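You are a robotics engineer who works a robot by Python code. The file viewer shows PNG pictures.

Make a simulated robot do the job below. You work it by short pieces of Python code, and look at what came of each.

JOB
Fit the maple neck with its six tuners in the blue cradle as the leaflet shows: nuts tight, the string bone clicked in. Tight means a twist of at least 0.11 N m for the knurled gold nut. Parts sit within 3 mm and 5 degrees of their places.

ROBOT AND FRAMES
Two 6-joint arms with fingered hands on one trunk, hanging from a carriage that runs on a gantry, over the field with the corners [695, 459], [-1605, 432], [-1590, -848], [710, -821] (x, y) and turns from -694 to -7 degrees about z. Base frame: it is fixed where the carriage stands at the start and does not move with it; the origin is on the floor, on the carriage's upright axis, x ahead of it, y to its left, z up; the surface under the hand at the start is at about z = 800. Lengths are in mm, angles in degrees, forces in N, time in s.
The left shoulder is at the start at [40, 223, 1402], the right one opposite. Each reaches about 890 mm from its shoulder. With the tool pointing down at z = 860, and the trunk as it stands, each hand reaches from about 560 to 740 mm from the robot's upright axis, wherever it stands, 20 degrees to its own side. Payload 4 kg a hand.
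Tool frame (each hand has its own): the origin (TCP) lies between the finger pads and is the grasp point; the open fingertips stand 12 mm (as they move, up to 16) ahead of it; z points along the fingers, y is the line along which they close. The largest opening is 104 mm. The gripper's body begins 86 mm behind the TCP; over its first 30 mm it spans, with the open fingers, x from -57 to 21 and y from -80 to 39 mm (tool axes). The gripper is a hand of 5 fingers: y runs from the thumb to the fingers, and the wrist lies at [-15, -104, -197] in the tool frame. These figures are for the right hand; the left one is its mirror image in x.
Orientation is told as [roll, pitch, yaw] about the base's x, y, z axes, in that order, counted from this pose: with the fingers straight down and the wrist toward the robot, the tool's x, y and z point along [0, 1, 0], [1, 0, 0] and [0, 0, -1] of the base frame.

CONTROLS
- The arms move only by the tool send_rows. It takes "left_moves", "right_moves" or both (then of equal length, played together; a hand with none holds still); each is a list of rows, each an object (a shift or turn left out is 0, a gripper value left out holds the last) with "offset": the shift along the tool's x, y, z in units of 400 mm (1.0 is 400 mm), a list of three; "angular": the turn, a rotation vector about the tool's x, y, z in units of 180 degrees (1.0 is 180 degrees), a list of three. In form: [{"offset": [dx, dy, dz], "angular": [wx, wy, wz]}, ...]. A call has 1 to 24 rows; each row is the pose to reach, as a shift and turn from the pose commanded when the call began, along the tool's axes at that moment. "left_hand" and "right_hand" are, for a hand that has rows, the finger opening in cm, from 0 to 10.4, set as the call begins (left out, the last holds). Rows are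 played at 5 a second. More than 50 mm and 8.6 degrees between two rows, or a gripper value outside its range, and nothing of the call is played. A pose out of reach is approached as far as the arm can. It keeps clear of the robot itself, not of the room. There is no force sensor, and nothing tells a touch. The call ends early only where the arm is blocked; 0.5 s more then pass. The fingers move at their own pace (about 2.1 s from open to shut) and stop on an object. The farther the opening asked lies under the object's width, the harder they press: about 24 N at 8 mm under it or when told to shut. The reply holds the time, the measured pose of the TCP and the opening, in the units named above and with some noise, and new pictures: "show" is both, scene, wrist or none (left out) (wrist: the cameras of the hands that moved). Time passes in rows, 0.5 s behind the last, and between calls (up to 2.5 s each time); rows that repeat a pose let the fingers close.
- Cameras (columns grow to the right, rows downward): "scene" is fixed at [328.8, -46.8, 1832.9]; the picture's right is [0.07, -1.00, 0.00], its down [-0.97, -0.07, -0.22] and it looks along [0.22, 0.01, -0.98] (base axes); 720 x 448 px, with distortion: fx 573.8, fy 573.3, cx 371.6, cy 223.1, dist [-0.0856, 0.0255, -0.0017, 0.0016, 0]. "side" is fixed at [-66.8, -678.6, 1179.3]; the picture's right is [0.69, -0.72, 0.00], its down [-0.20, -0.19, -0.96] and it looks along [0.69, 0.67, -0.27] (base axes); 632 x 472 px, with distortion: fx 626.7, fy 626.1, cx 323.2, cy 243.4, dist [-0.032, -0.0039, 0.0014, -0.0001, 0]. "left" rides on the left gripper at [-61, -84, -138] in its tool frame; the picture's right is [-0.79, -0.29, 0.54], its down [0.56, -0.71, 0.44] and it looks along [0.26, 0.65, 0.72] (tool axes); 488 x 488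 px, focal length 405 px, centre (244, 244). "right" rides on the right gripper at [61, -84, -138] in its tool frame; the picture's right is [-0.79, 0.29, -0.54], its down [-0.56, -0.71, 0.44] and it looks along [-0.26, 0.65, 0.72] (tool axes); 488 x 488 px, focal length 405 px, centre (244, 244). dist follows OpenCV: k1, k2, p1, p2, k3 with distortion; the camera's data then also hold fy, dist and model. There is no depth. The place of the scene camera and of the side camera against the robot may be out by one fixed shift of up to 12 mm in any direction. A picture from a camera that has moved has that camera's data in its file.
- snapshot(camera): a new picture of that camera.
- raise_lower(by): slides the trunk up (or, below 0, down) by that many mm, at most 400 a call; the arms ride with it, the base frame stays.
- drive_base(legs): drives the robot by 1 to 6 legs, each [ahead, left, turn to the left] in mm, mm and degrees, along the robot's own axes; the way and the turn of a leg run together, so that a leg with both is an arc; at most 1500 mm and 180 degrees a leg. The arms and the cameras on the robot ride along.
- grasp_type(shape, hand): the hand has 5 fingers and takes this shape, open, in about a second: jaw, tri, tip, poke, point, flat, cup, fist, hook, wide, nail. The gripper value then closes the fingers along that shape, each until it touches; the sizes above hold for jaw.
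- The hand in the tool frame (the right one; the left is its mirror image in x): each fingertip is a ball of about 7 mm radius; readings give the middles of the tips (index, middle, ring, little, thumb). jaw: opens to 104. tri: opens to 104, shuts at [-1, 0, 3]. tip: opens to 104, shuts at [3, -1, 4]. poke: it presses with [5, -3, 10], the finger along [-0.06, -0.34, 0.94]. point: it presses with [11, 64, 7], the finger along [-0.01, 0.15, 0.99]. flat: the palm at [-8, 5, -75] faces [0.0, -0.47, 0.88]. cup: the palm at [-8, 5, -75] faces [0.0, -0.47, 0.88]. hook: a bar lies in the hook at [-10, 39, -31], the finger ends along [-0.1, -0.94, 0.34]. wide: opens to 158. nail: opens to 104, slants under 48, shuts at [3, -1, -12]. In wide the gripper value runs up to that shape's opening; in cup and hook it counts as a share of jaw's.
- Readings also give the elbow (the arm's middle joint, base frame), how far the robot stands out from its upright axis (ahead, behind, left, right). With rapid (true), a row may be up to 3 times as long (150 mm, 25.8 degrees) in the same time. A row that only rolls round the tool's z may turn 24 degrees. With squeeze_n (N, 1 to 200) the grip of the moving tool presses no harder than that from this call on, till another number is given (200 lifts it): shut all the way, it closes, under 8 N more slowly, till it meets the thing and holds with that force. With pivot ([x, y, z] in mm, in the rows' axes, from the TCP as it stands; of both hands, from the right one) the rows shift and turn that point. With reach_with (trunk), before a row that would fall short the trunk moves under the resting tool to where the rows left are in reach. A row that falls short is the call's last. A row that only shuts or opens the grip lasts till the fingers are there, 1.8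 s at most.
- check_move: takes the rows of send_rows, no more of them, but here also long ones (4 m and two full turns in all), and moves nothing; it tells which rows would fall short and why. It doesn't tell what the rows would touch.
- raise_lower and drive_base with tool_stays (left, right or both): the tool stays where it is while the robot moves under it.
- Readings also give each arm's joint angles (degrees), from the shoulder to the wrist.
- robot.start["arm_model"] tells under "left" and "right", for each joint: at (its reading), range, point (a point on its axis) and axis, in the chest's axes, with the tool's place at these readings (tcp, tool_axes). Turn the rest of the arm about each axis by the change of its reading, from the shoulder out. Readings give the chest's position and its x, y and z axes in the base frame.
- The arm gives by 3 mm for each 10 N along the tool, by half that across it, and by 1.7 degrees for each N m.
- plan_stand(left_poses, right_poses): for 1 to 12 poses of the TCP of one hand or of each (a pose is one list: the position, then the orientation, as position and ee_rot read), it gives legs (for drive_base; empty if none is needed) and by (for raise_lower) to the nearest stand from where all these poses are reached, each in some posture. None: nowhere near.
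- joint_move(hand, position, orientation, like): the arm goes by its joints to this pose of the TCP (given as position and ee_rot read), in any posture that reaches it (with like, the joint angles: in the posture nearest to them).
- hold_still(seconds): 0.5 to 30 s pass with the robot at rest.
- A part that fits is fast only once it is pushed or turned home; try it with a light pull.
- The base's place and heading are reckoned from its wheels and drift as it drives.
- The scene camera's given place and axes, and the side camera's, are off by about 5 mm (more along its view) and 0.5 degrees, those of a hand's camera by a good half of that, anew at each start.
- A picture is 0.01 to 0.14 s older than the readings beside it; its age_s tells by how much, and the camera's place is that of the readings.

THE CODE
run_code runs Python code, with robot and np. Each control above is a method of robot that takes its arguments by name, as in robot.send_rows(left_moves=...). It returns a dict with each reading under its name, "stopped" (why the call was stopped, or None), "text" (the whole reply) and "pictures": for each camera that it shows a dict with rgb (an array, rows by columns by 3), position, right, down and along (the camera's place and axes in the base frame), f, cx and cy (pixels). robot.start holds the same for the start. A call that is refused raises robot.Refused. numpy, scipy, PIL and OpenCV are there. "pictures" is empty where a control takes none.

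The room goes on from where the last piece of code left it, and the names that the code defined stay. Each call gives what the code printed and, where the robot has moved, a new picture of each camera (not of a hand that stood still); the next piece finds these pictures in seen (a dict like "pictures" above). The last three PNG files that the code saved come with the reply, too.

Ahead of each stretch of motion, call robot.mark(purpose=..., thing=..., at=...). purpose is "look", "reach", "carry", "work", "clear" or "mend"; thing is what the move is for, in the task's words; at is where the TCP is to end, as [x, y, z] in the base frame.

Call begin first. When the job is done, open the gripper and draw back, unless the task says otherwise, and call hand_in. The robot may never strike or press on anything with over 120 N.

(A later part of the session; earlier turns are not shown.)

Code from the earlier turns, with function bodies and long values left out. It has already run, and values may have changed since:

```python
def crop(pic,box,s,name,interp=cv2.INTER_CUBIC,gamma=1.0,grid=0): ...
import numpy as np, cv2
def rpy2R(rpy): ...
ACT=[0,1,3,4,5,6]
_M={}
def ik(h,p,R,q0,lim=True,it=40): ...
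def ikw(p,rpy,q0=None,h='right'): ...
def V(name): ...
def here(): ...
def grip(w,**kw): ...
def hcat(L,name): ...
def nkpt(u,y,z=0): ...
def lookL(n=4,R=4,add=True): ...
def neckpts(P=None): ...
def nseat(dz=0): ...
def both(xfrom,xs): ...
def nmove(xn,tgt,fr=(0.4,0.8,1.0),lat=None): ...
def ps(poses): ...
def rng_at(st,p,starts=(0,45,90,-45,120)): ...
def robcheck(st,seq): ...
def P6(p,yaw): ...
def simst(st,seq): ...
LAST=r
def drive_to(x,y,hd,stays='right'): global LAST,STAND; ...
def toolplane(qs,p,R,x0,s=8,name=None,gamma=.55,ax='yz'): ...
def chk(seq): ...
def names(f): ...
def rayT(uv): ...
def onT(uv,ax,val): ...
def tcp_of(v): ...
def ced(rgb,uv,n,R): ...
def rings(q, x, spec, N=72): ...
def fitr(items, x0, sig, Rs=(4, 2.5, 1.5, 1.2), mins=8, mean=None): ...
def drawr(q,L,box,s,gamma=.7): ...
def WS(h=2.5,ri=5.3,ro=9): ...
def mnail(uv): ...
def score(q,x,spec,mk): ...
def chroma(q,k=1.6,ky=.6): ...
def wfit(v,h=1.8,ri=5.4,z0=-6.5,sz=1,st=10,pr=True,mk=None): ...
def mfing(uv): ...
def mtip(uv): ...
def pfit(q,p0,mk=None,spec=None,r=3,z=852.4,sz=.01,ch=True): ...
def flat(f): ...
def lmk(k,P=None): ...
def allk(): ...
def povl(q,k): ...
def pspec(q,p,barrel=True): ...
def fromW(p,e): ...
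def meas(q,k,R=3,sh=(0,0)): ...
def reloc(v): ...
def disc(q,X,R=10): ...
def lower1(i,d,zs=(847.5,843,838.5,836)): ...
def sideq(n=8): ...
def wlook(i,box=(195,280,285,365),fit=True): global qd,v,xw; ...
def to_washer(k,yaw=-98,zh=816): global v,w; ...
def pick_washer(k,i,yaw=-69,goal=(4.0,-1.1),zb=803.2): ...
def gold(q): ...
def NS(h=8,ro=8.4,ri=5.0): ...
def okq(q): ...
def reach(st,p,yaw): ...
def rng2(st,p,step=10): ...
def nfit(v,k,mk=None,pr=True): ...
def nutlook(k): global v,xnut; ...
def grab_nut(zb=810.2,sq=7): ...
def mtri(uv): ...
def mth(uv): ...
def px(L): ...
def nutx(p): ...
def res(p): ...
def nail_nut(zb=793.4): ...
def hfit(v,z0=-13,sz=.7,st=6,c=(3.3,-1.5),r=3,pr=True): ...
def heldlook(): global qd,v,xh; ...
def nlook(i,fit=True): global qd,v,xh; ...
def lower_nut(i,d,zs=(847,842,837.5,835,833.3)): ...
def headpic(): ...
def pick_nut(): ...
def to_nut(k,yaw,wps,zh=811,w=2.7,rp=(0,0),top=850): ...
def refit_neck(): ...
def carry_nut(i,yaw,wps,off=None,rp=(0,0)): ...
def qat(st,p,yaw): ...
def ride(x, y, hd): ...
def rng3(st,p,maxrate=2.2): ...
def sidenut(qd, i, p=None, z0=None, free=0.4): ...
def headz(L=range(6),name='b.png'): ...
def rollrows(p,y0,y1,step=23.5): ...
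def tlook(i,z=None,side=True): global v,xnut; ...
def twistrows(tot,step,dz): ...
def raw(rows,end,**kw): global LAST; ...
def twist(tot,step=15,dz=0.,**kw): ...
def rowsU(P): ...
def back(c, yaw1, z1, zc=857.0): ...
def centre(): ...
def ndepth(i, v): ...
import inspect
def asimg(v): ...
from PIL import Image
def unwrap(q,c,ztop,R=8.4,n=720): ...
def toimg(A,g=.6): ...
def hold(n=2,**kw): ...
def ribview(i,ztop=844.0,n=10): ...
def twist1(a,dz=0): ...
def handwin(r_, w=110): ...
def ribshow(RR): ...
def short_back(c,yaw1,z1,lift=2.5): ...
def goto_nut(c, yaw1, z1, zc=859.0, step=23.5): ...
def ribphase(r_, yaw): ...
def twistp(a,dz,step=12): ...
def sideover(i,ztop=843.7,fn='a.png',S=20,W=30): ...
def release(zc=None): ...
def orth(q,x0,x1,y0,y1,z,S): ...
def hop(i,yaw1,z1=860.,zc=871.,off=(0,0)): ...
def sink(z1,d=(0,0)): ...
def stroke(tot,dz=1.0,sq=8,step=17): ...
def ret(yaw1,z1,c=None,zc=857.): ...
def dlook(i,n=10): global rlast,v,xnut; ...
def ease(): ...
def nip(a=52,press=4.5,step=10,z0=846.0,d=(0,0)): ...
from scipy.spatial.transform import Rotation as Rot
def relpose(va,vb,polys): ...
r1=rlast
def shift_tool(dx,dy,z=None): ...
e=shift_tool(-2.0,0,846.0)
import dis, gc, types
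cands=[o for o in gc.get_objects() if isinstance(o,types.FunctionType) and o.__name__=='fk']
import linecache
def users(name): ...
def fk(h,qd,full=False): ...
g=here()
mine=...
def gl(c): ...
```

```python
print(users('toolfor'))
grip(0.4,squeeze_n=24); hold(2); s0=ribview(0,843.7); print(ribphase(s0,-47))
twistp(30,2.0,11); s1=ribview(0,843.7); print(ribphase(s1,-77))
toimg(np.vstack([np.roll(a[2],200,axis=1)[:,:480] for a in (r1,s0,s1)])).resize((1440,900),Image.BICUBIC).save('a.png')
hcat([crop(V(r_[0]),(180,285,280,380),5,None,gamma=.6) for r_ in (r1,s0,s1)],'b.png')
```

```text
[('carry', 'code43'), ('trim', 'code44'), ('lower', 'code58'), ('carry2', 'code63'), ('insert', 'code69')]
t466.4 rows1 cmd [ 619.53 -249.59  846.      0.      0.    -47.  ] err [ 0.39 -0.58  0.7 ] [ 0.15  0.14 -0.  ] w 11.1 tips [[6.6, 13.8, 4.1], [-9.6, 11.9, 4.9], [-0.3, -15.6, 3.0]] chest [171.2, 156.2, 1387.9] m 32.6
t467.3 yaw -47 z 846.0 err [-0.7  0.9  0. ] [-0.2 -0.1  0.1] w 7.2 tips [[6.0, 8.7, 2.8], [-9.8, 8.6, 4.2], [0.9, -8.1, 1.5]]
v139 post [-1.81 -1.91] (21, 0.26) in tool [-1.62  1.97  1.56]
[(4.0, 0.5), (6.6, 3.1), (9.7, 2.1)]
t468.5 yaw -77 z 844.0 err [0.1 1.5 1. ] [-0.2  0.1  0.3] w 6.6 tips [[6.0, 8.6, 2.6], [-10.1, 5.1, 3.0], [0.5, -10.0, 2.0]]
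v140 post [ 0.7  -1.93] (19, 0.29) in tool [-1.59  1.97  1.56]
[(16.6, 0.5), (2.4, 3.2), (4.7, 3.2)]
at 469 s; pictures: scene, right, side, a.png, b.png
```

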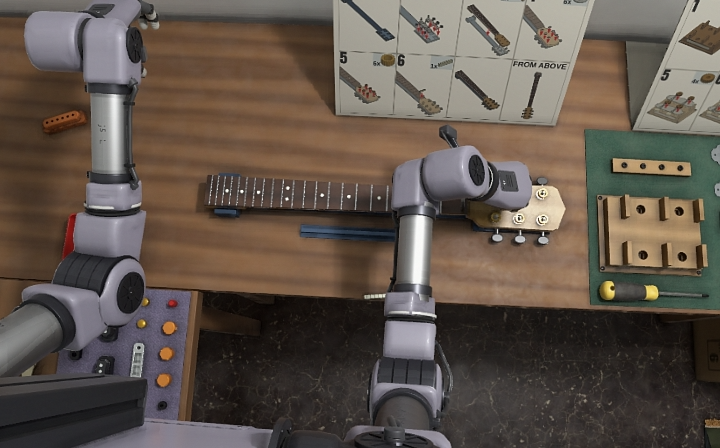

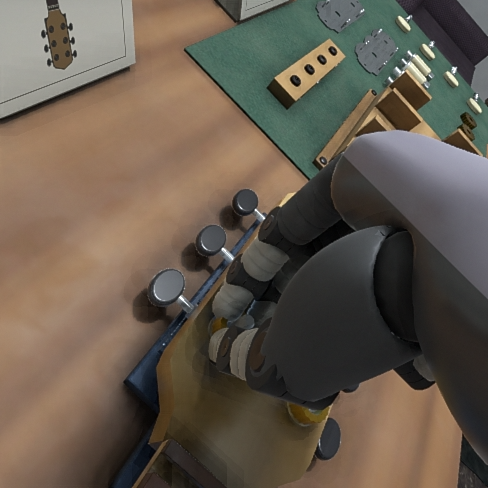

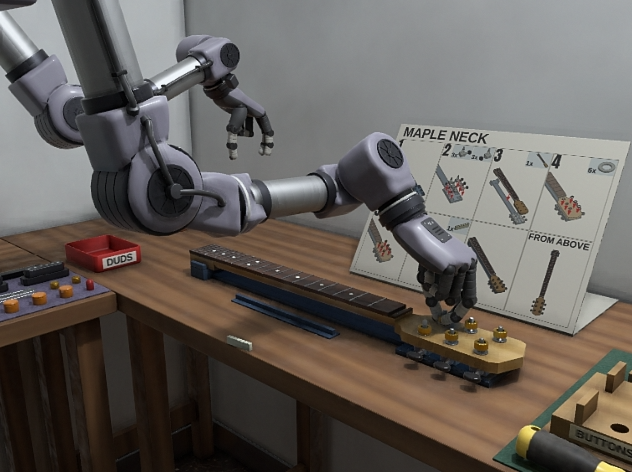

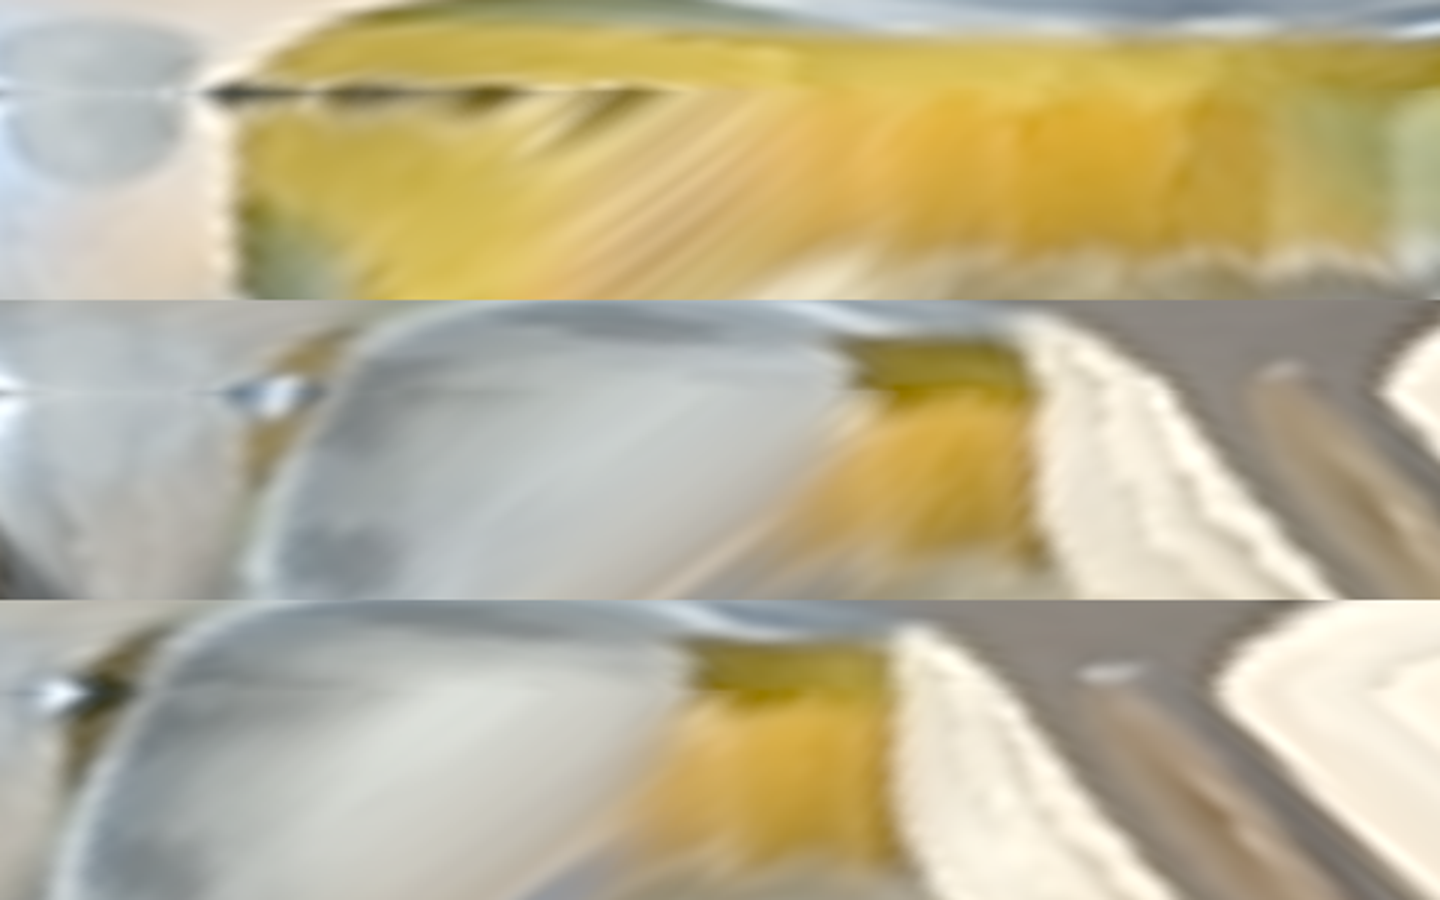

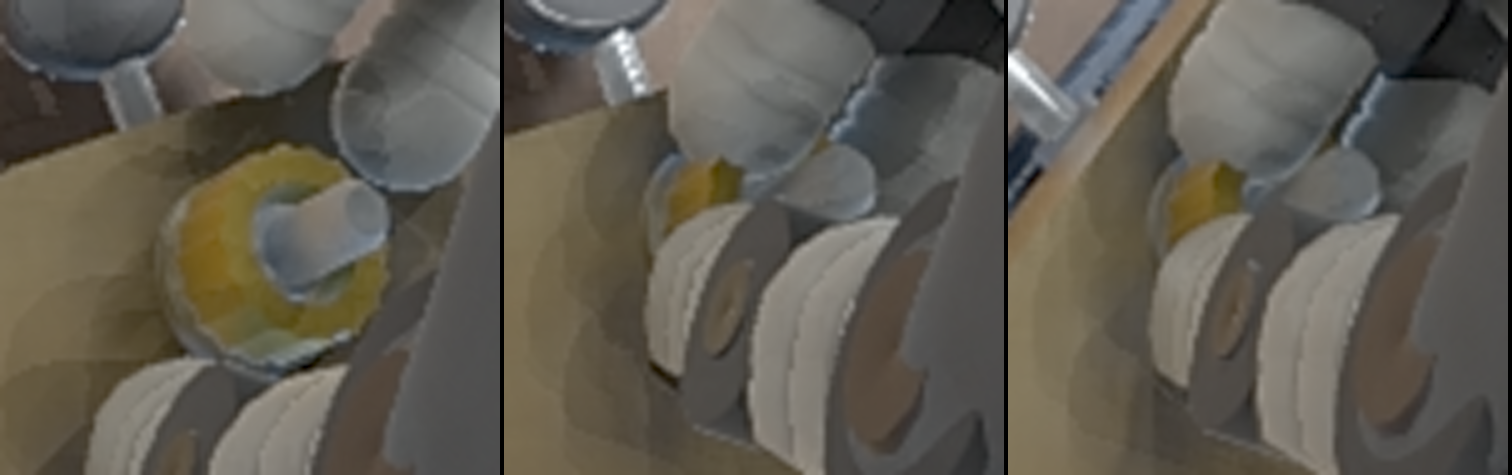

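```python
twist1(8); s2=ribview(0,843.7); print(ribphase(s2,-85))
def rib3(L,y0):
    toimg(np.vstack([np.roll(a[2],-int(2*(y0+70)),axis=1)[15:110,:200] for a in L])).resize((1200,300*len(L)),Image.BICUBIC).save('a.png')
    hcat([crop(V(r_[0]),(200,300,260,350),8,None,gamma=.6) for r_ in L],'b.png')
rib3((s0,s1,s2),-77)
```

```text
t469.6 yaw -85 z 844.0 err [1.  0.5 2.4] [0.  0.2 0.2] w 4.8 tips [[6.0, 8.6, 2.6], [-10.1, 5.1, 3.0], [-1.0, -12.1, 3.0]]
v141 post [ 0.35 -2.51] (21, 0.25) in tool [-1.38  1.    1.81]
[(1.0, 0.8), (0.9, 1.4), (1.3, 2.8)]
at 470 s; pictures: scene, right, side, a.png, b.png
```

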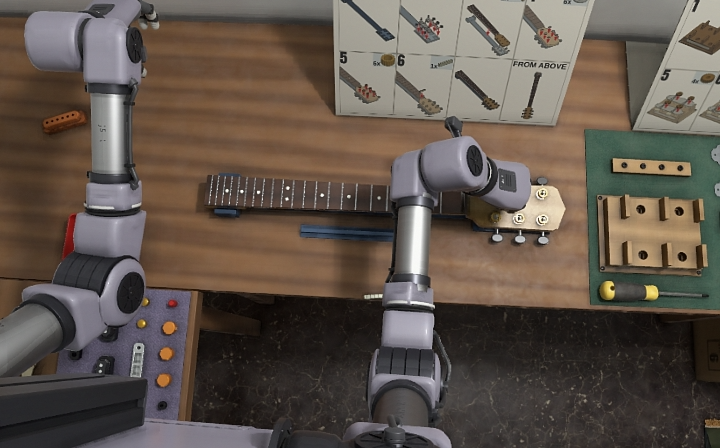

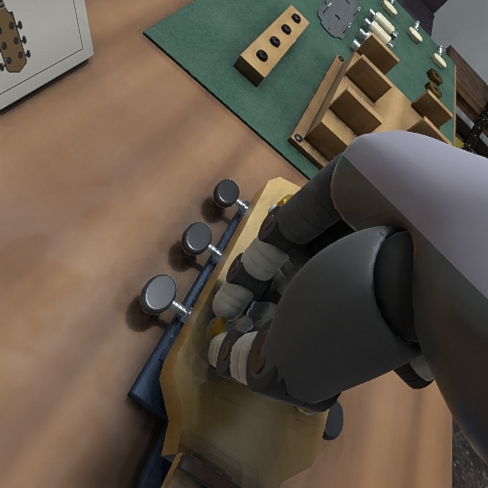

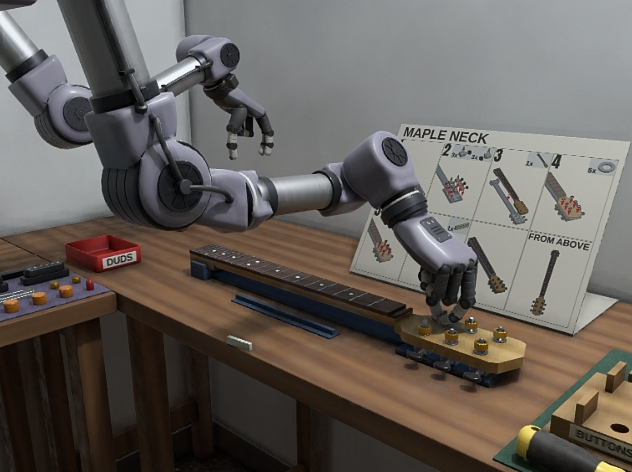

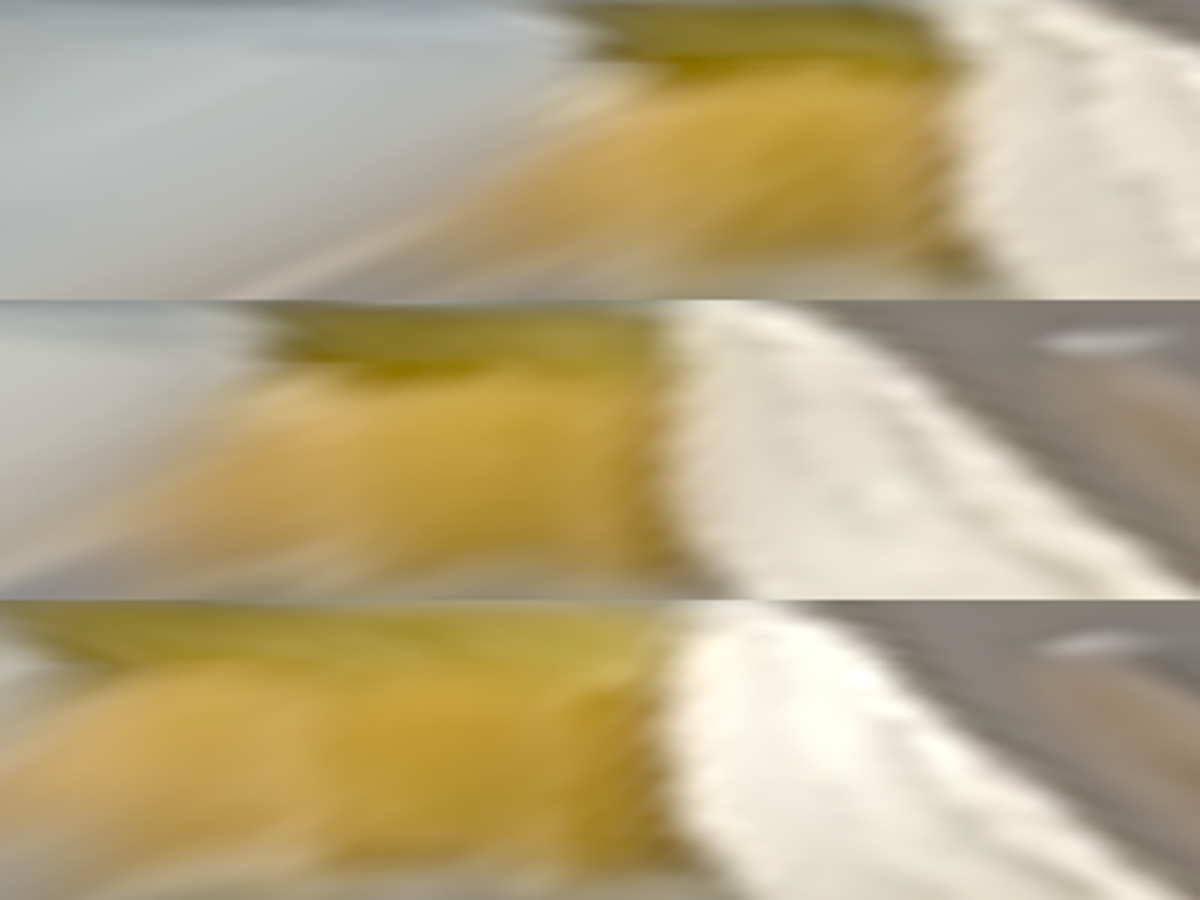

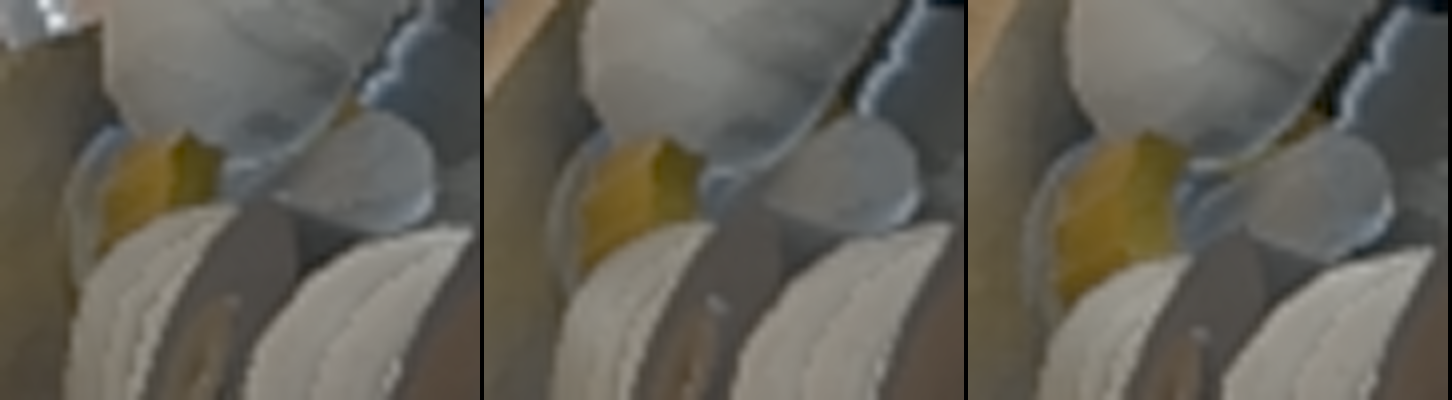

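```python
twist1(12); s3=ribview(0,843.7); print(ribphase(s3,-97)); twistp(30,0,11); s4=ribview(0,843.7); print(ribphase(s4,-127))
L=(s2,s3,s4)
toimg(np.vstack([np.roll(a[2],60,axis=1)[15:110,:240] for a in L])).resize((1440,300*len(L)),Image.BICUBIC).save('a.png')
hcat([crop(V(r_[0]),(200,300,260,350),8,None,gamma=.6) for r_ in L],'b.png')
```

```text
t470.5 yaw -97 z 844.0 err [ 0.6 -0.5  2.6] [-0.3  0.1  0.1] w 5.5 tips [[6.0, 8.6, 2.6], [-10.3, 7.3, 3.1], [-1.7, -10.6, 2.4]]
v142 post [-0.53 -1.83] (20, 0.21) in tool [-1.6   0.26  1.59]
[(2.5, 2.2), (8.7, 2.7), (13.5, 2.6)]
t471.8 yaw -127 z 844.0 err [2.9 1.6 2.7] [0.1 0.1 0. ] w 6.2 tips [[5.6, 10.2, 3.9], [-10.0, 10.9, 4.0], [0.2, -11.0, 2.9]]
v143 post [-0.19 -1.51] (21, 0.15) in tool [-1.39  1.74 -0.24]
[(11.5, 0.5), (7.3, 2.4), (2.2, 3.0)]
at 472 s; pictures: scene, right, side, a.png, b.png
```

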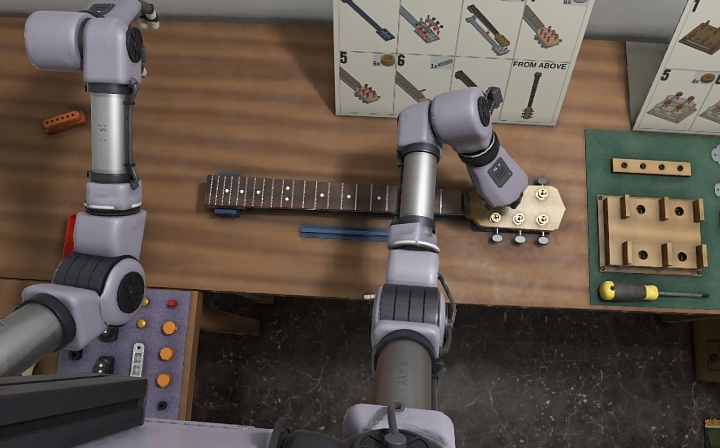

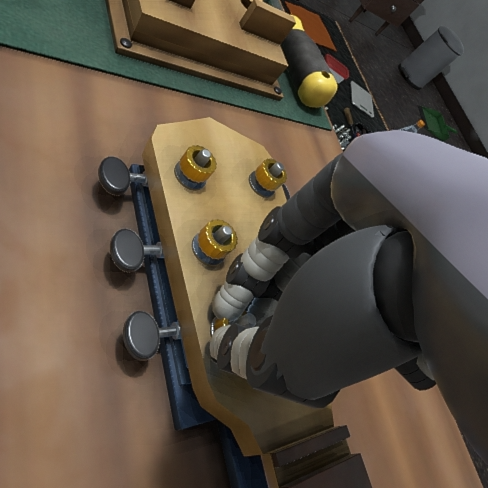

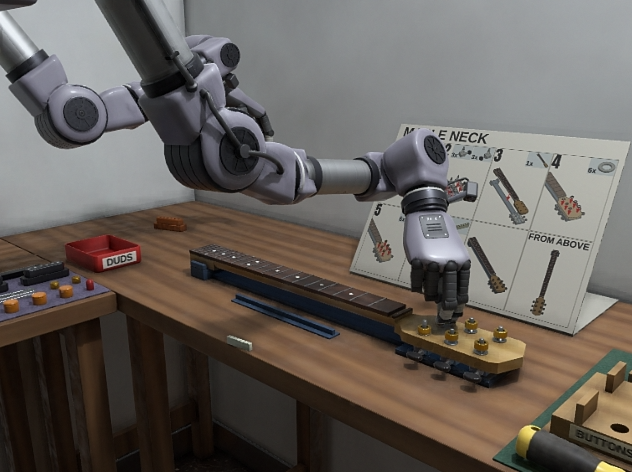

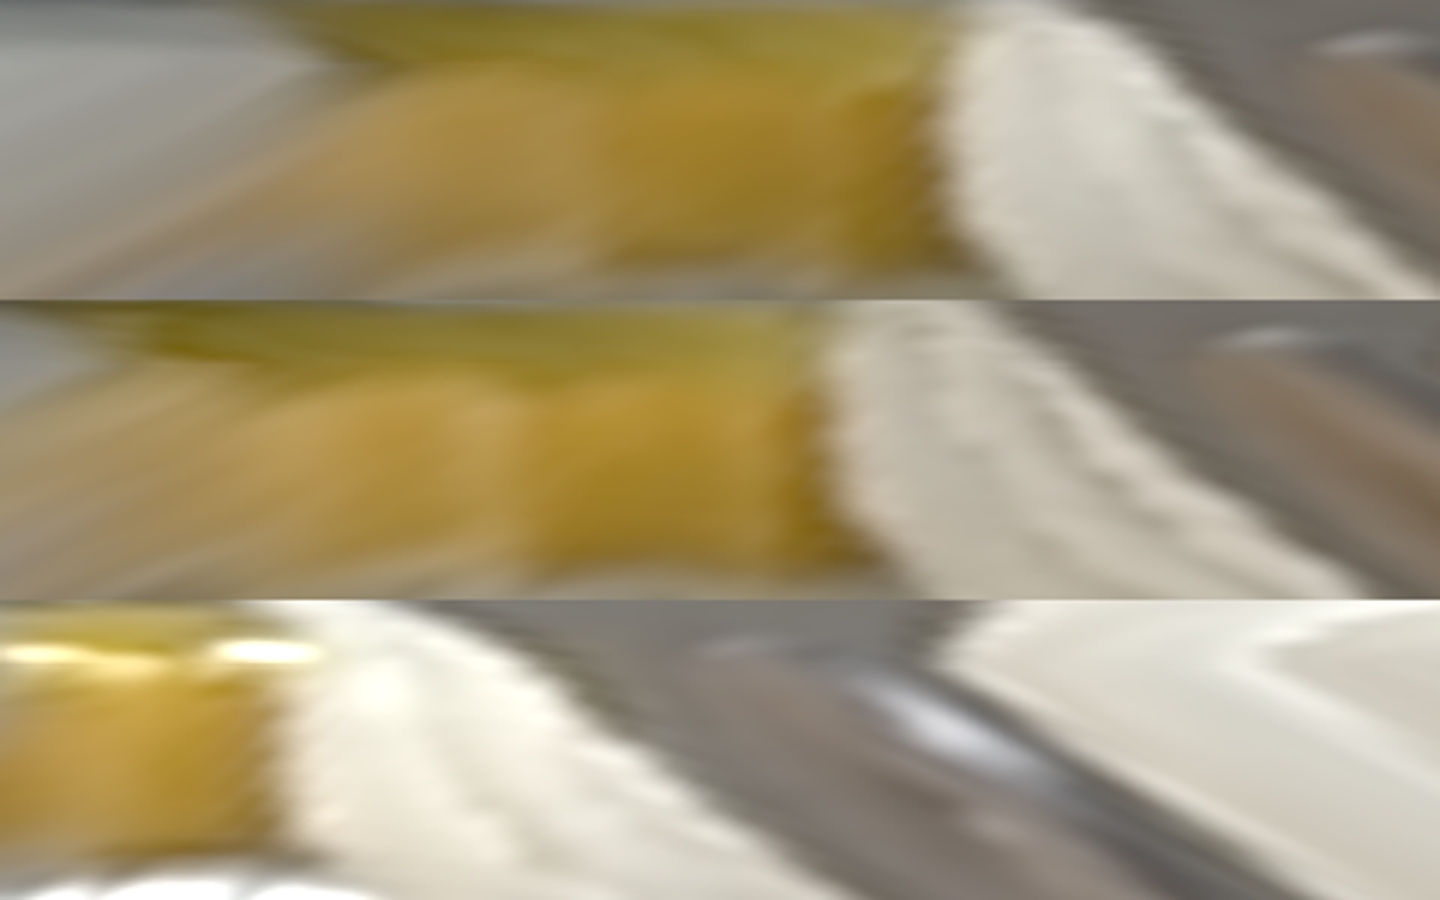

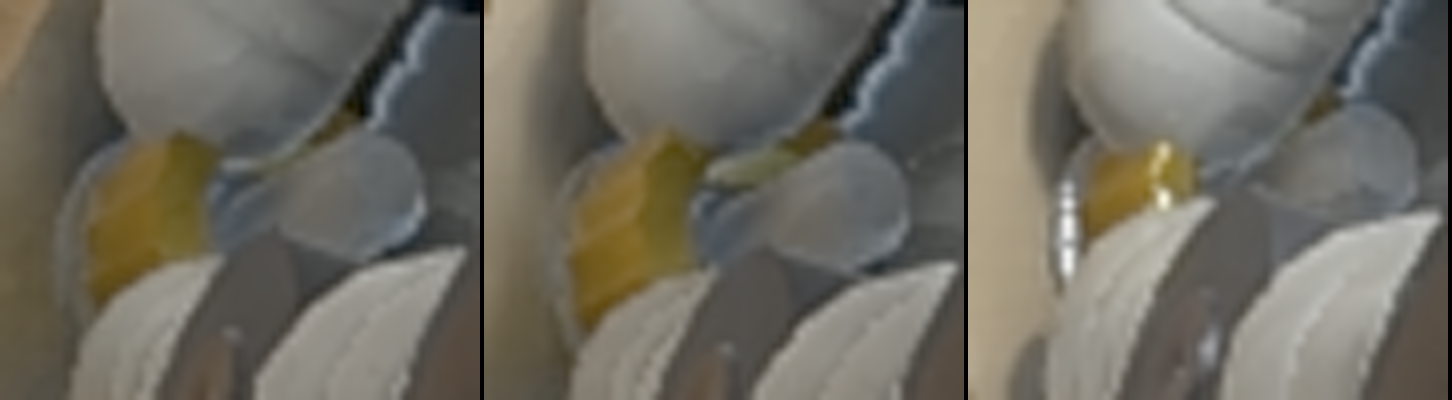

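```python
ease(); dlook(0,14); r2=rlast
toimg(np.vstack([np.roll(a[2],240,axis=1)[:,:600] for a in (r1,s4,r2)])).resize((1500,750),Image.BICUBIC).save('b.png')
```

```text
t473.4 yaw -127 z 847.2 err [ 0.2  1.7 -1. ] [-0.1 -0.2  0. ] w 23.2 tips [[8.1, 18.5, 4.2], [-10.4, 19.0, 3.1], [0.7, -19.3, 2.5]]
post [-0.3 -0.7] (26, 0.24) nut top 843.2
v144 in tool [-0.96  0.1   1.64] cmd frame [-1.8 -1.4  2.6] ribs [(19.2, 2.7), (17.6, 3.0), (13.2, 5.2)]
at 473 s; pictures: scene, right, side, a.png, b.png
```

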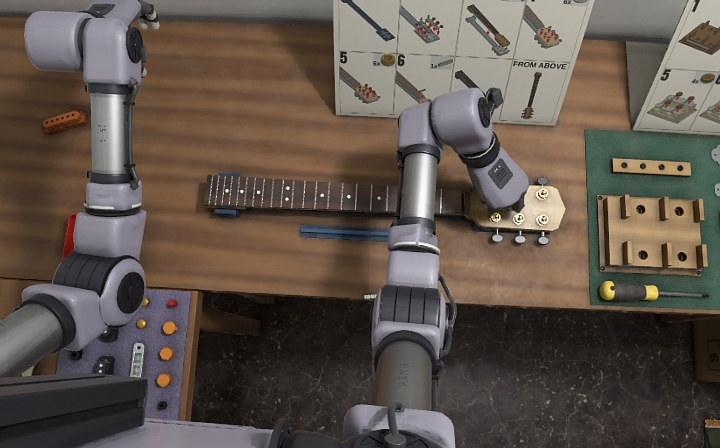

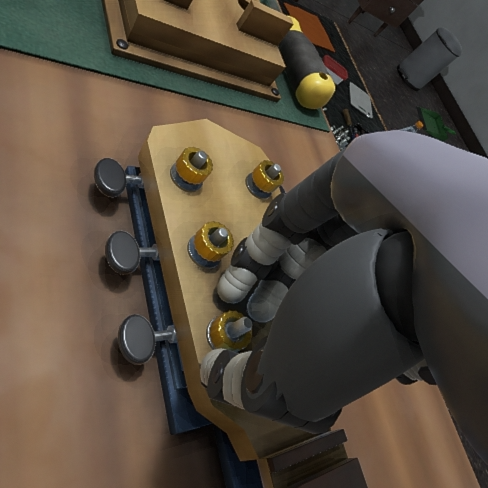

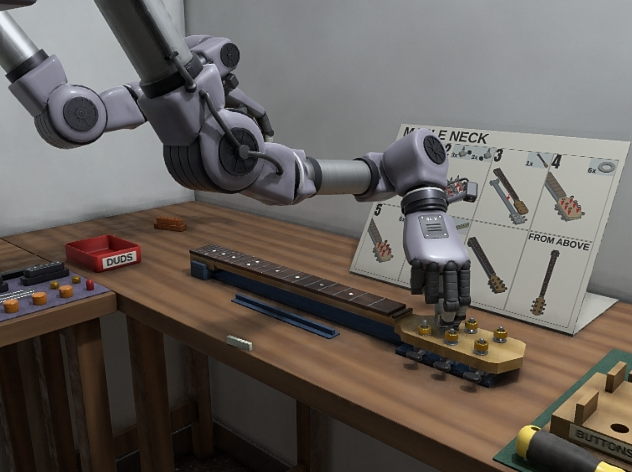

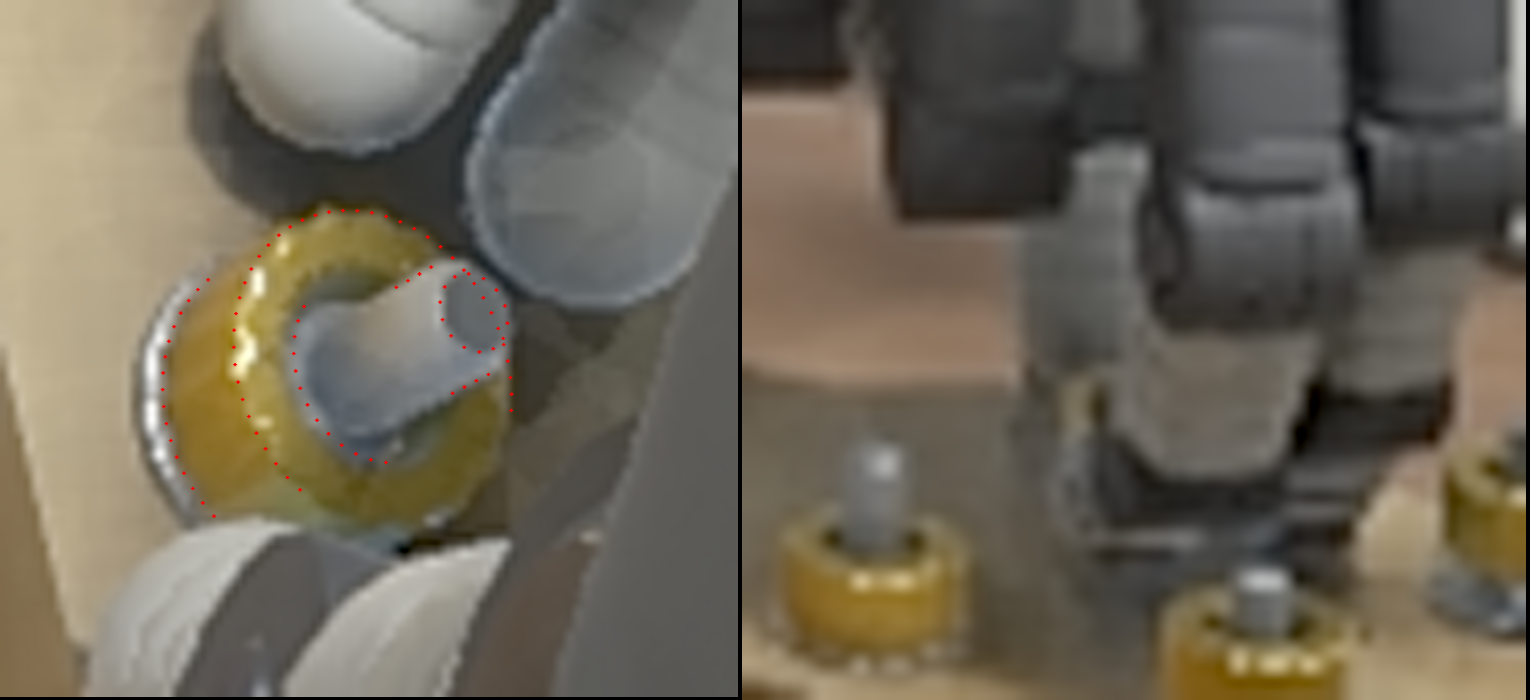

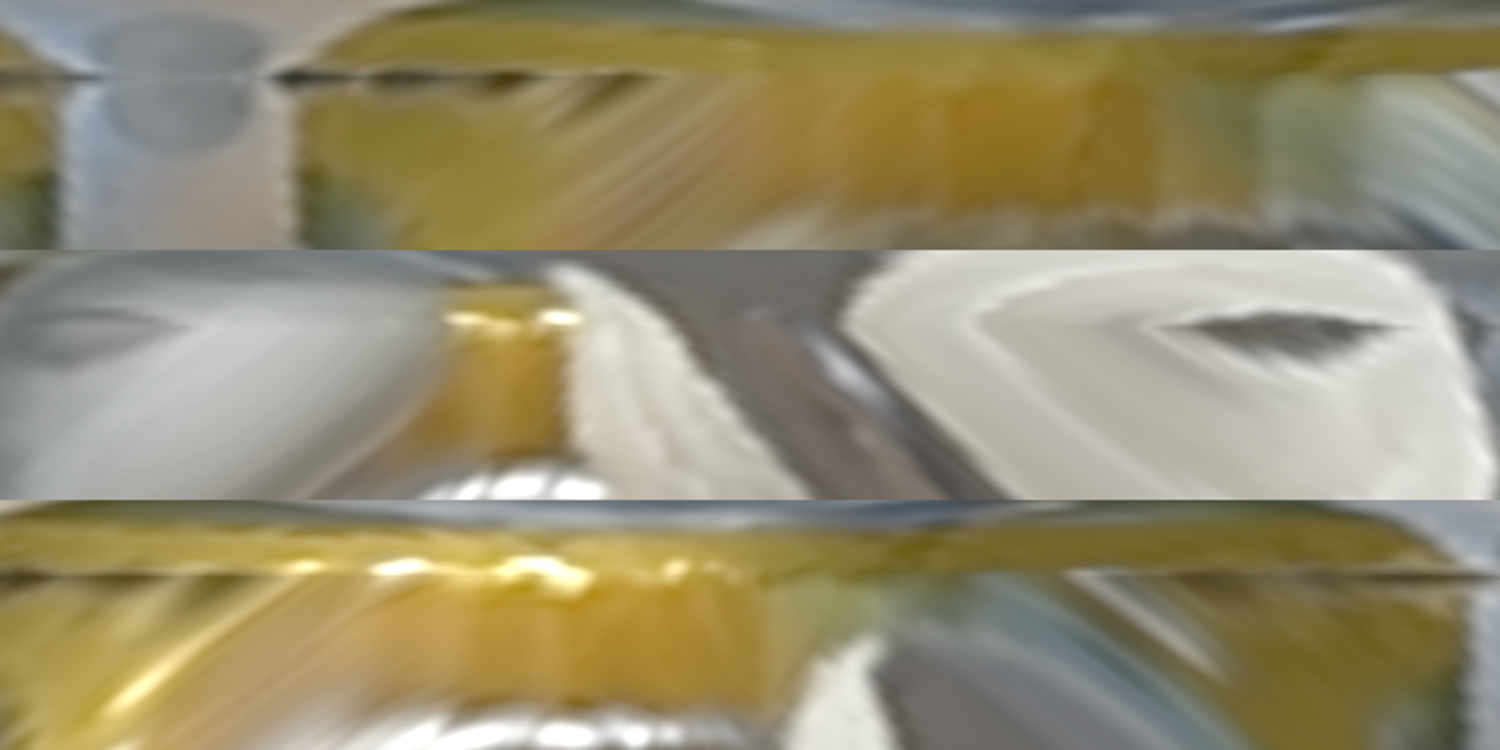

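```python
robot.mark(purpose='work',thing='gold nut on post 0',at=[617.5,-249.6,845.0])
g=here(); c=centre()*.5+.5*np.r_[619.4,-249.7,0]; print(c); back(c,105,846.5); dlook(0,14); r3=rlast
```

```text
[ 618.67 -250.18  423.6 ]
t476.6 yaw 105 z 846.5 err [ 1.  -0.3 -0.4] [0.  0.1 0.1] w 24.1 tips [[8.1, 18.5, 4.2], [-10.4, 19.0, 3.1], [0.7, -19.3, 2.5]]
post [ 0.53 -0.11] (23, 0.2) nut top 843.1
v145 in tool [-2.24  0.75  3.17] cmd frame [-3.1  0.2  3.6] ribs [(16.8, 3.0), (3.1, 0.9), (13.1, 2.5)]
at 477 s; pictures: scene, right, side, a.png
```

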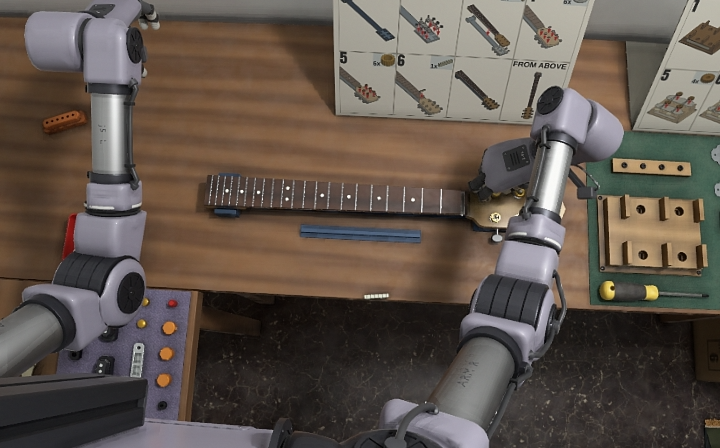

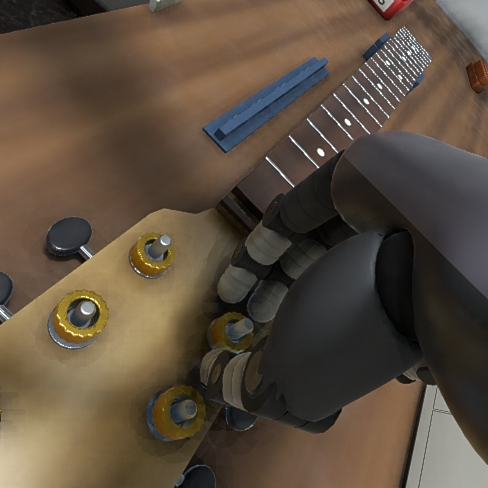

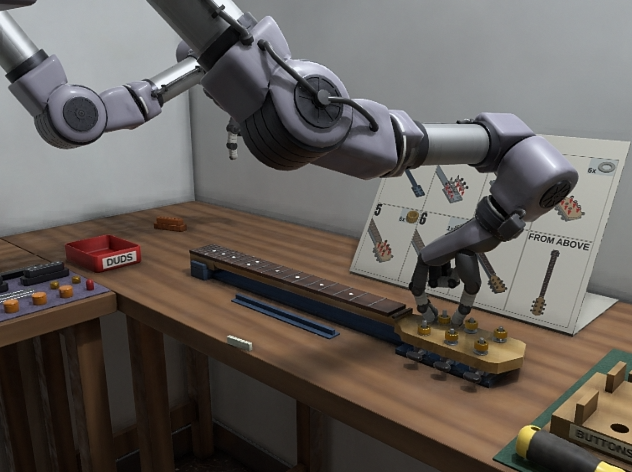

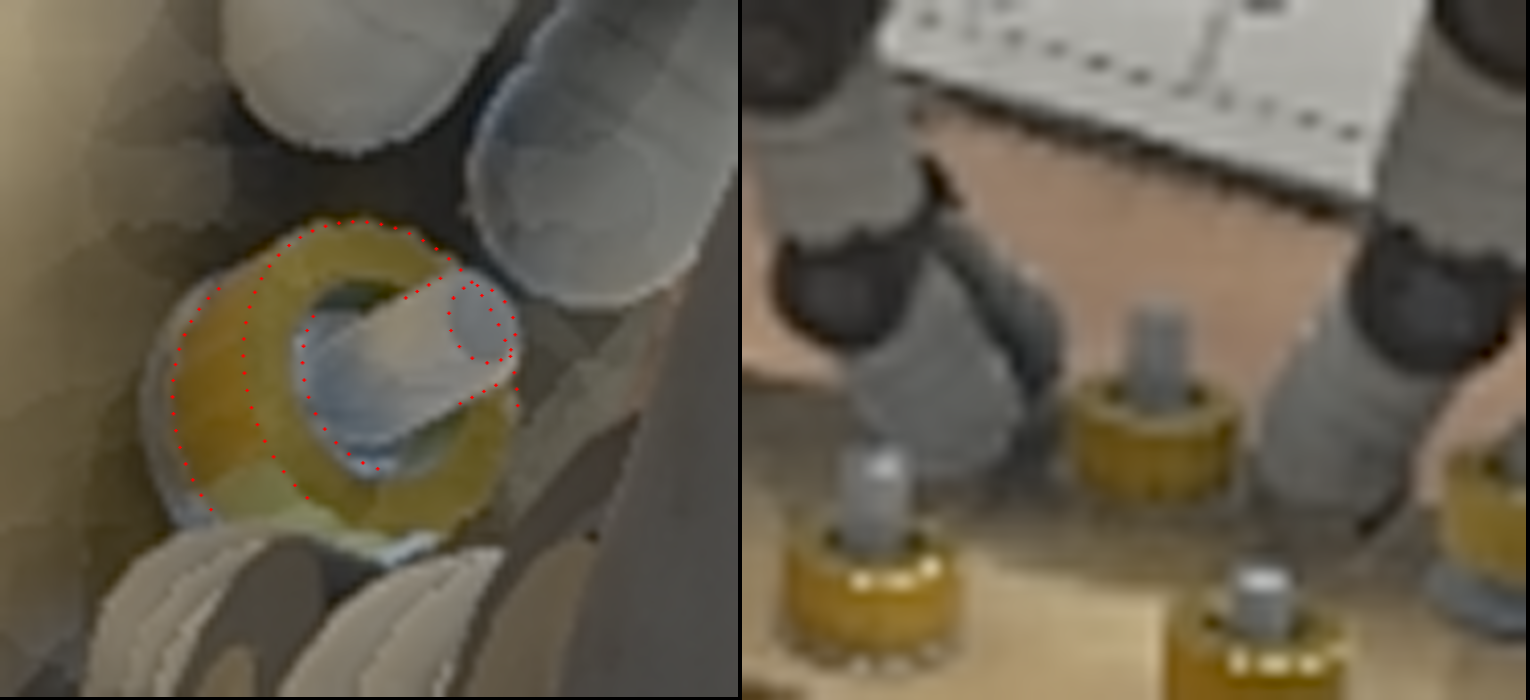

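```python
e=shift_tool(-.6,.5,846.3); raw(rowsU([e]),e,right_hand=0.4,squeeze_n=200); hold(3)
twistp(195,2.3,15); t0=ribview(0,843.0); print(ribphase(t0,-90)); twist1(12); t1=ribview(0,843.0); print(ribphase(t1,-102)); twist1(12); t2=ribview(0,843.0); print(ribphase(t2,-114))
L=(t0,t1,t2)
toimg(np.vstack([np.roll(a[2],100,axis=1)[15:110,:240] for a in L])).resize((1440,300*len(L)),Image.BICUBIC).save('a.png')
hcat([crop(V(r_[0]),(200,300,260,350),8,None,gamma=.6) for r_ in L],'b.png')
```

```text
t477.7 yaw 105 z 846.3 err [ 0.8 -3.3 -0.8] [ 0.1  0.  -0.1] w 15.0 tips [[6.7, 10.5, 2.1], [-10.0, 12.2, 2.7], [1.0, -9.7, 0.6]]
t478.4 yaw 105 z 846.3 err [ 0.9 -3.4 -0.7] [ 0.1  0.1 -0.1] w 14.7 tips [[6.7, 10.5, 2.1], [-10.0, 12.2, 2.7], [1.0, -9.7, 0.6]]
t481.7 yaw -90 z 844.0 err [ 3.2 -2.2  2.9] [ 0.1 -0.5  0.5] w 6.7 tips [[6.2, 2.7, 1.3], [-9.8, 8.5, 2.4], [-13.1, -3.2, -1.8]]
v146 post [-1.84 -0.64] (17, 0.23) in tool [-5.61 -1.61  4.27]
[(5.2, 0.4), (19.4, 2.1), (12.7, 3.6)]
t482.6 yaw -102 z 844.0 err [ 3.9 -3.2  3.9] [ 0.1 -0.1  0.7] w 5.0 tips [[6.8, 0.3, 1.0], [-10.6, 10.0, 2.4], [-13.9, -2.6, -1.1]]
v147 post [-1.51 -2.1 ] (12, 0.16) in tool [-6.75 -1.7   5.39]
[(14.2, 0.1), (17.5, 0.8), (9.9, 3.1)]
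t483.5 yaw -114 z 844.0 err [ 1.9 -4.9  3.7] [ 0.2 -0.3  0.9] w 3.3 tips [[6.8, 0.3, 1.0], [-10.4, 11.0, 4.3], [-15.5, -1.6, -2.0]]
v148 post [-0.58 -0.24] (16, 0.22) in tool [-6.67 -2.25  3.74]
[(13.7, 0.1), (12.5, 2.5), (4.7, 5.2)]
at 483 s; pictures: scene, right, side, a.png, b.png
```

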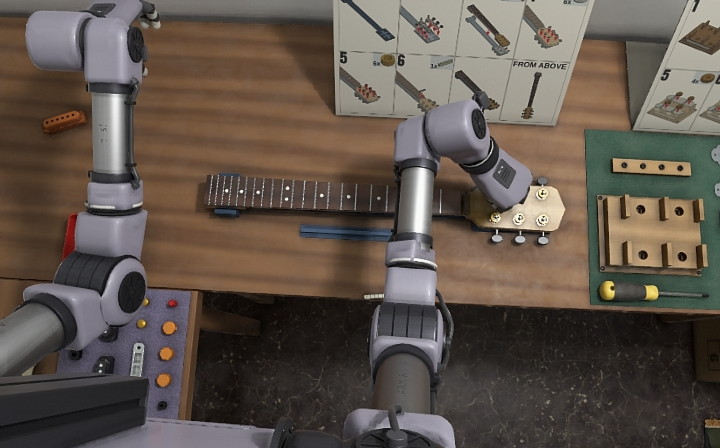

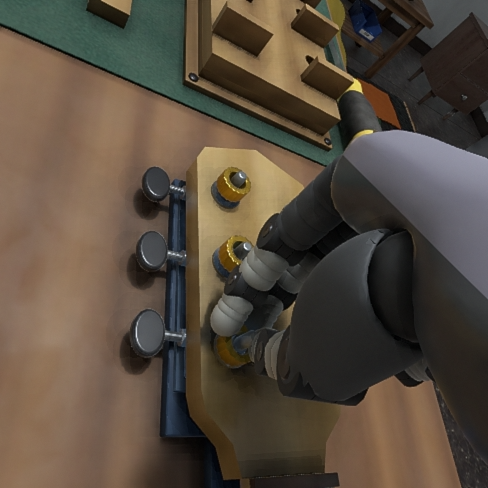

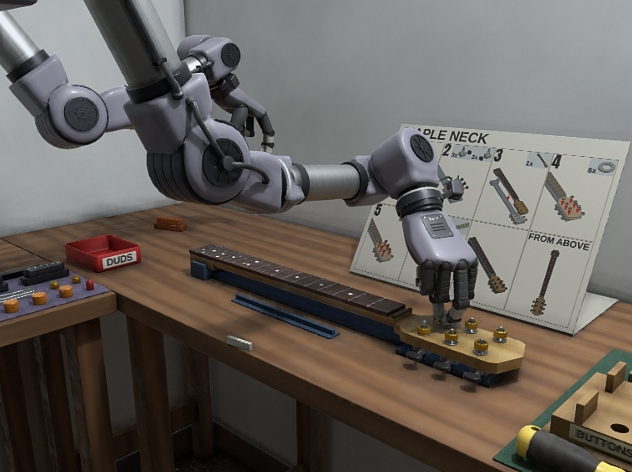

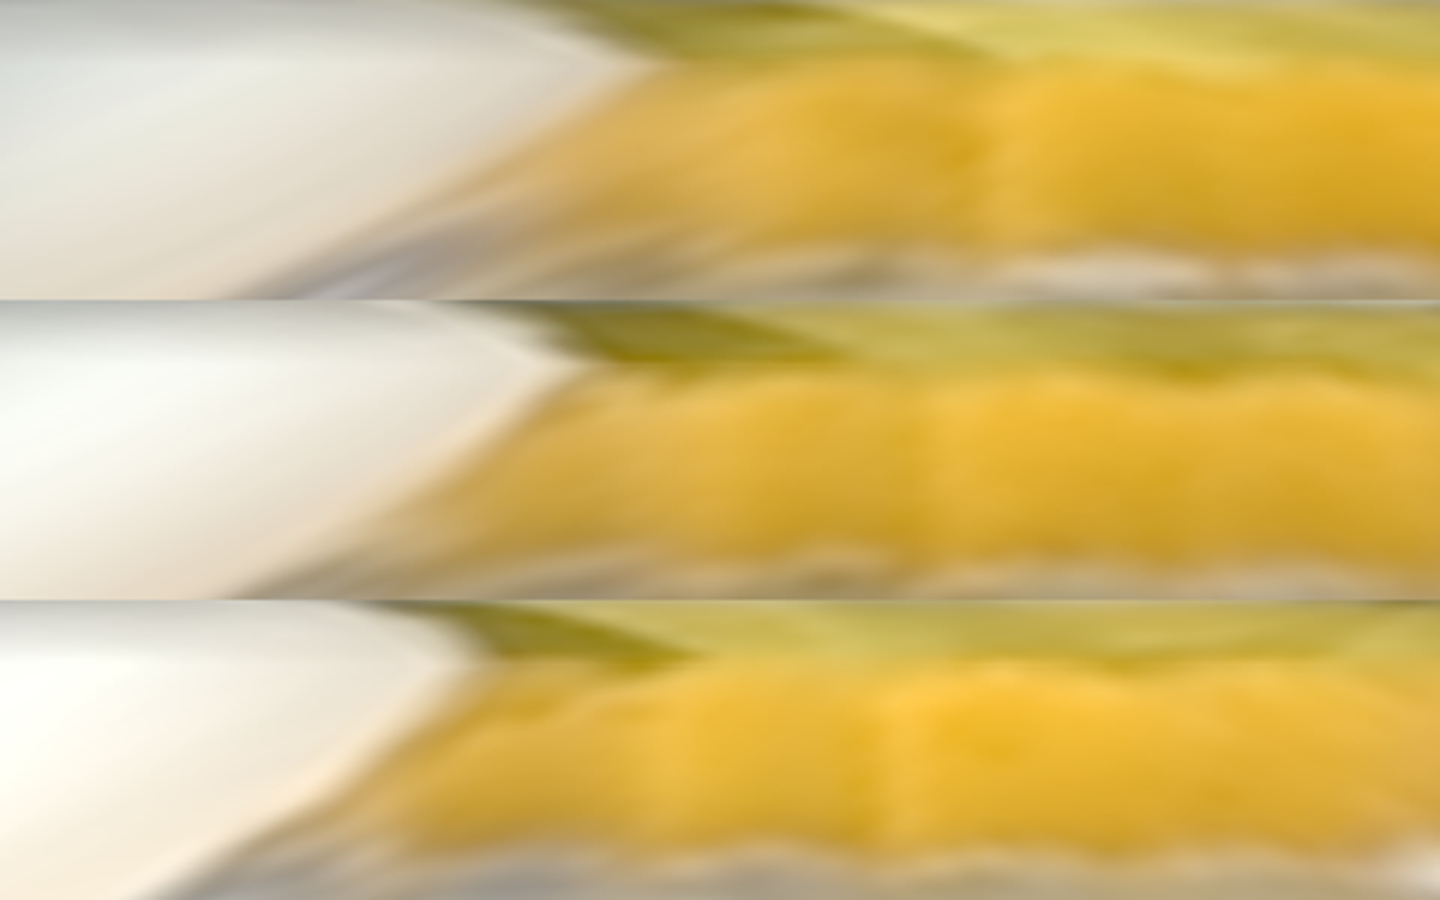

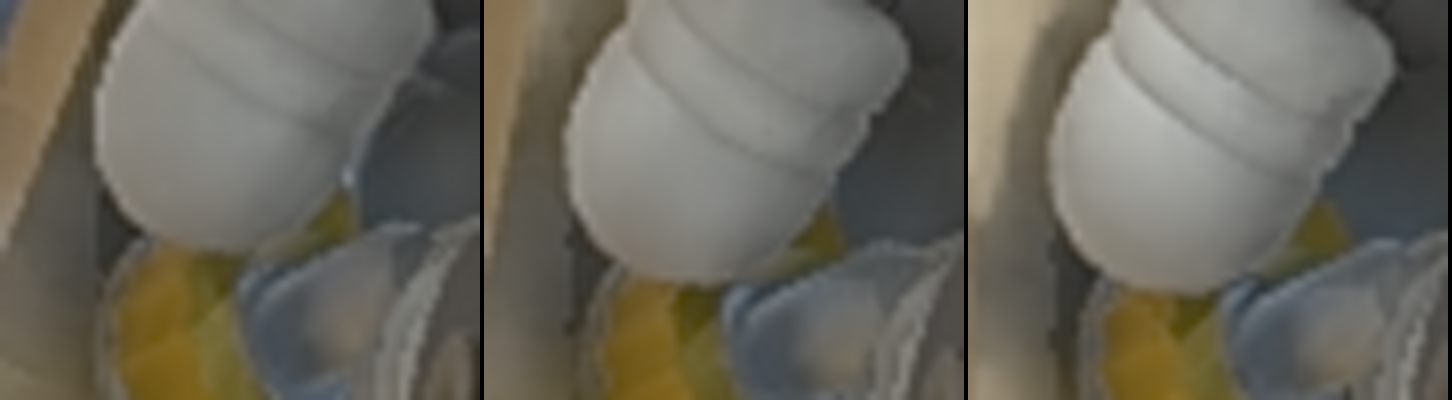

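```python
robot.mark(purpose='clear',thing='gold nut on post 0',at=[620,-250,858])
g=here(); P=[np.r_[g[:2],z,g[3:]] for z in (848,848.5,849,850,853,858)]; raw(rowsU(P),P[-1],right_hand=1.7); dlook(0,14); r4=rlast; refit_neck(); headpic()
```

```text
t485.2 yaw -114 z 858.0 err [ 0.2  0.8 -2.6] [-0.3  0.   0.2] w 15.9 tips [[7.0, 16.4, 3.8], [-9.4, 16.0, 4.8], [0.3, -17.3, 2.6]]
post [ 0.02 -0.25] (19, 0.14) nut top 843.5
v149 in tool [-1.69  0.32 11.81] cmd frame [-1.8 -0.5 14.4] ribs [(9.3, 2.2), (8.8, 3.3), (5.0, 4.3)]
e0 [-0.1 -0.4] e1 [-0.1 -0.5] e2 [-0.3 -0.4] e3 [-0.  -0.2] e4 [-0.  -0.2] e5 [ 0.1 -0.1] e6 [ 0.1 -0.3] e7 [ 0.1 -0.1]
at 485 s; pictures: scene, right, side, a.png, b.png
```

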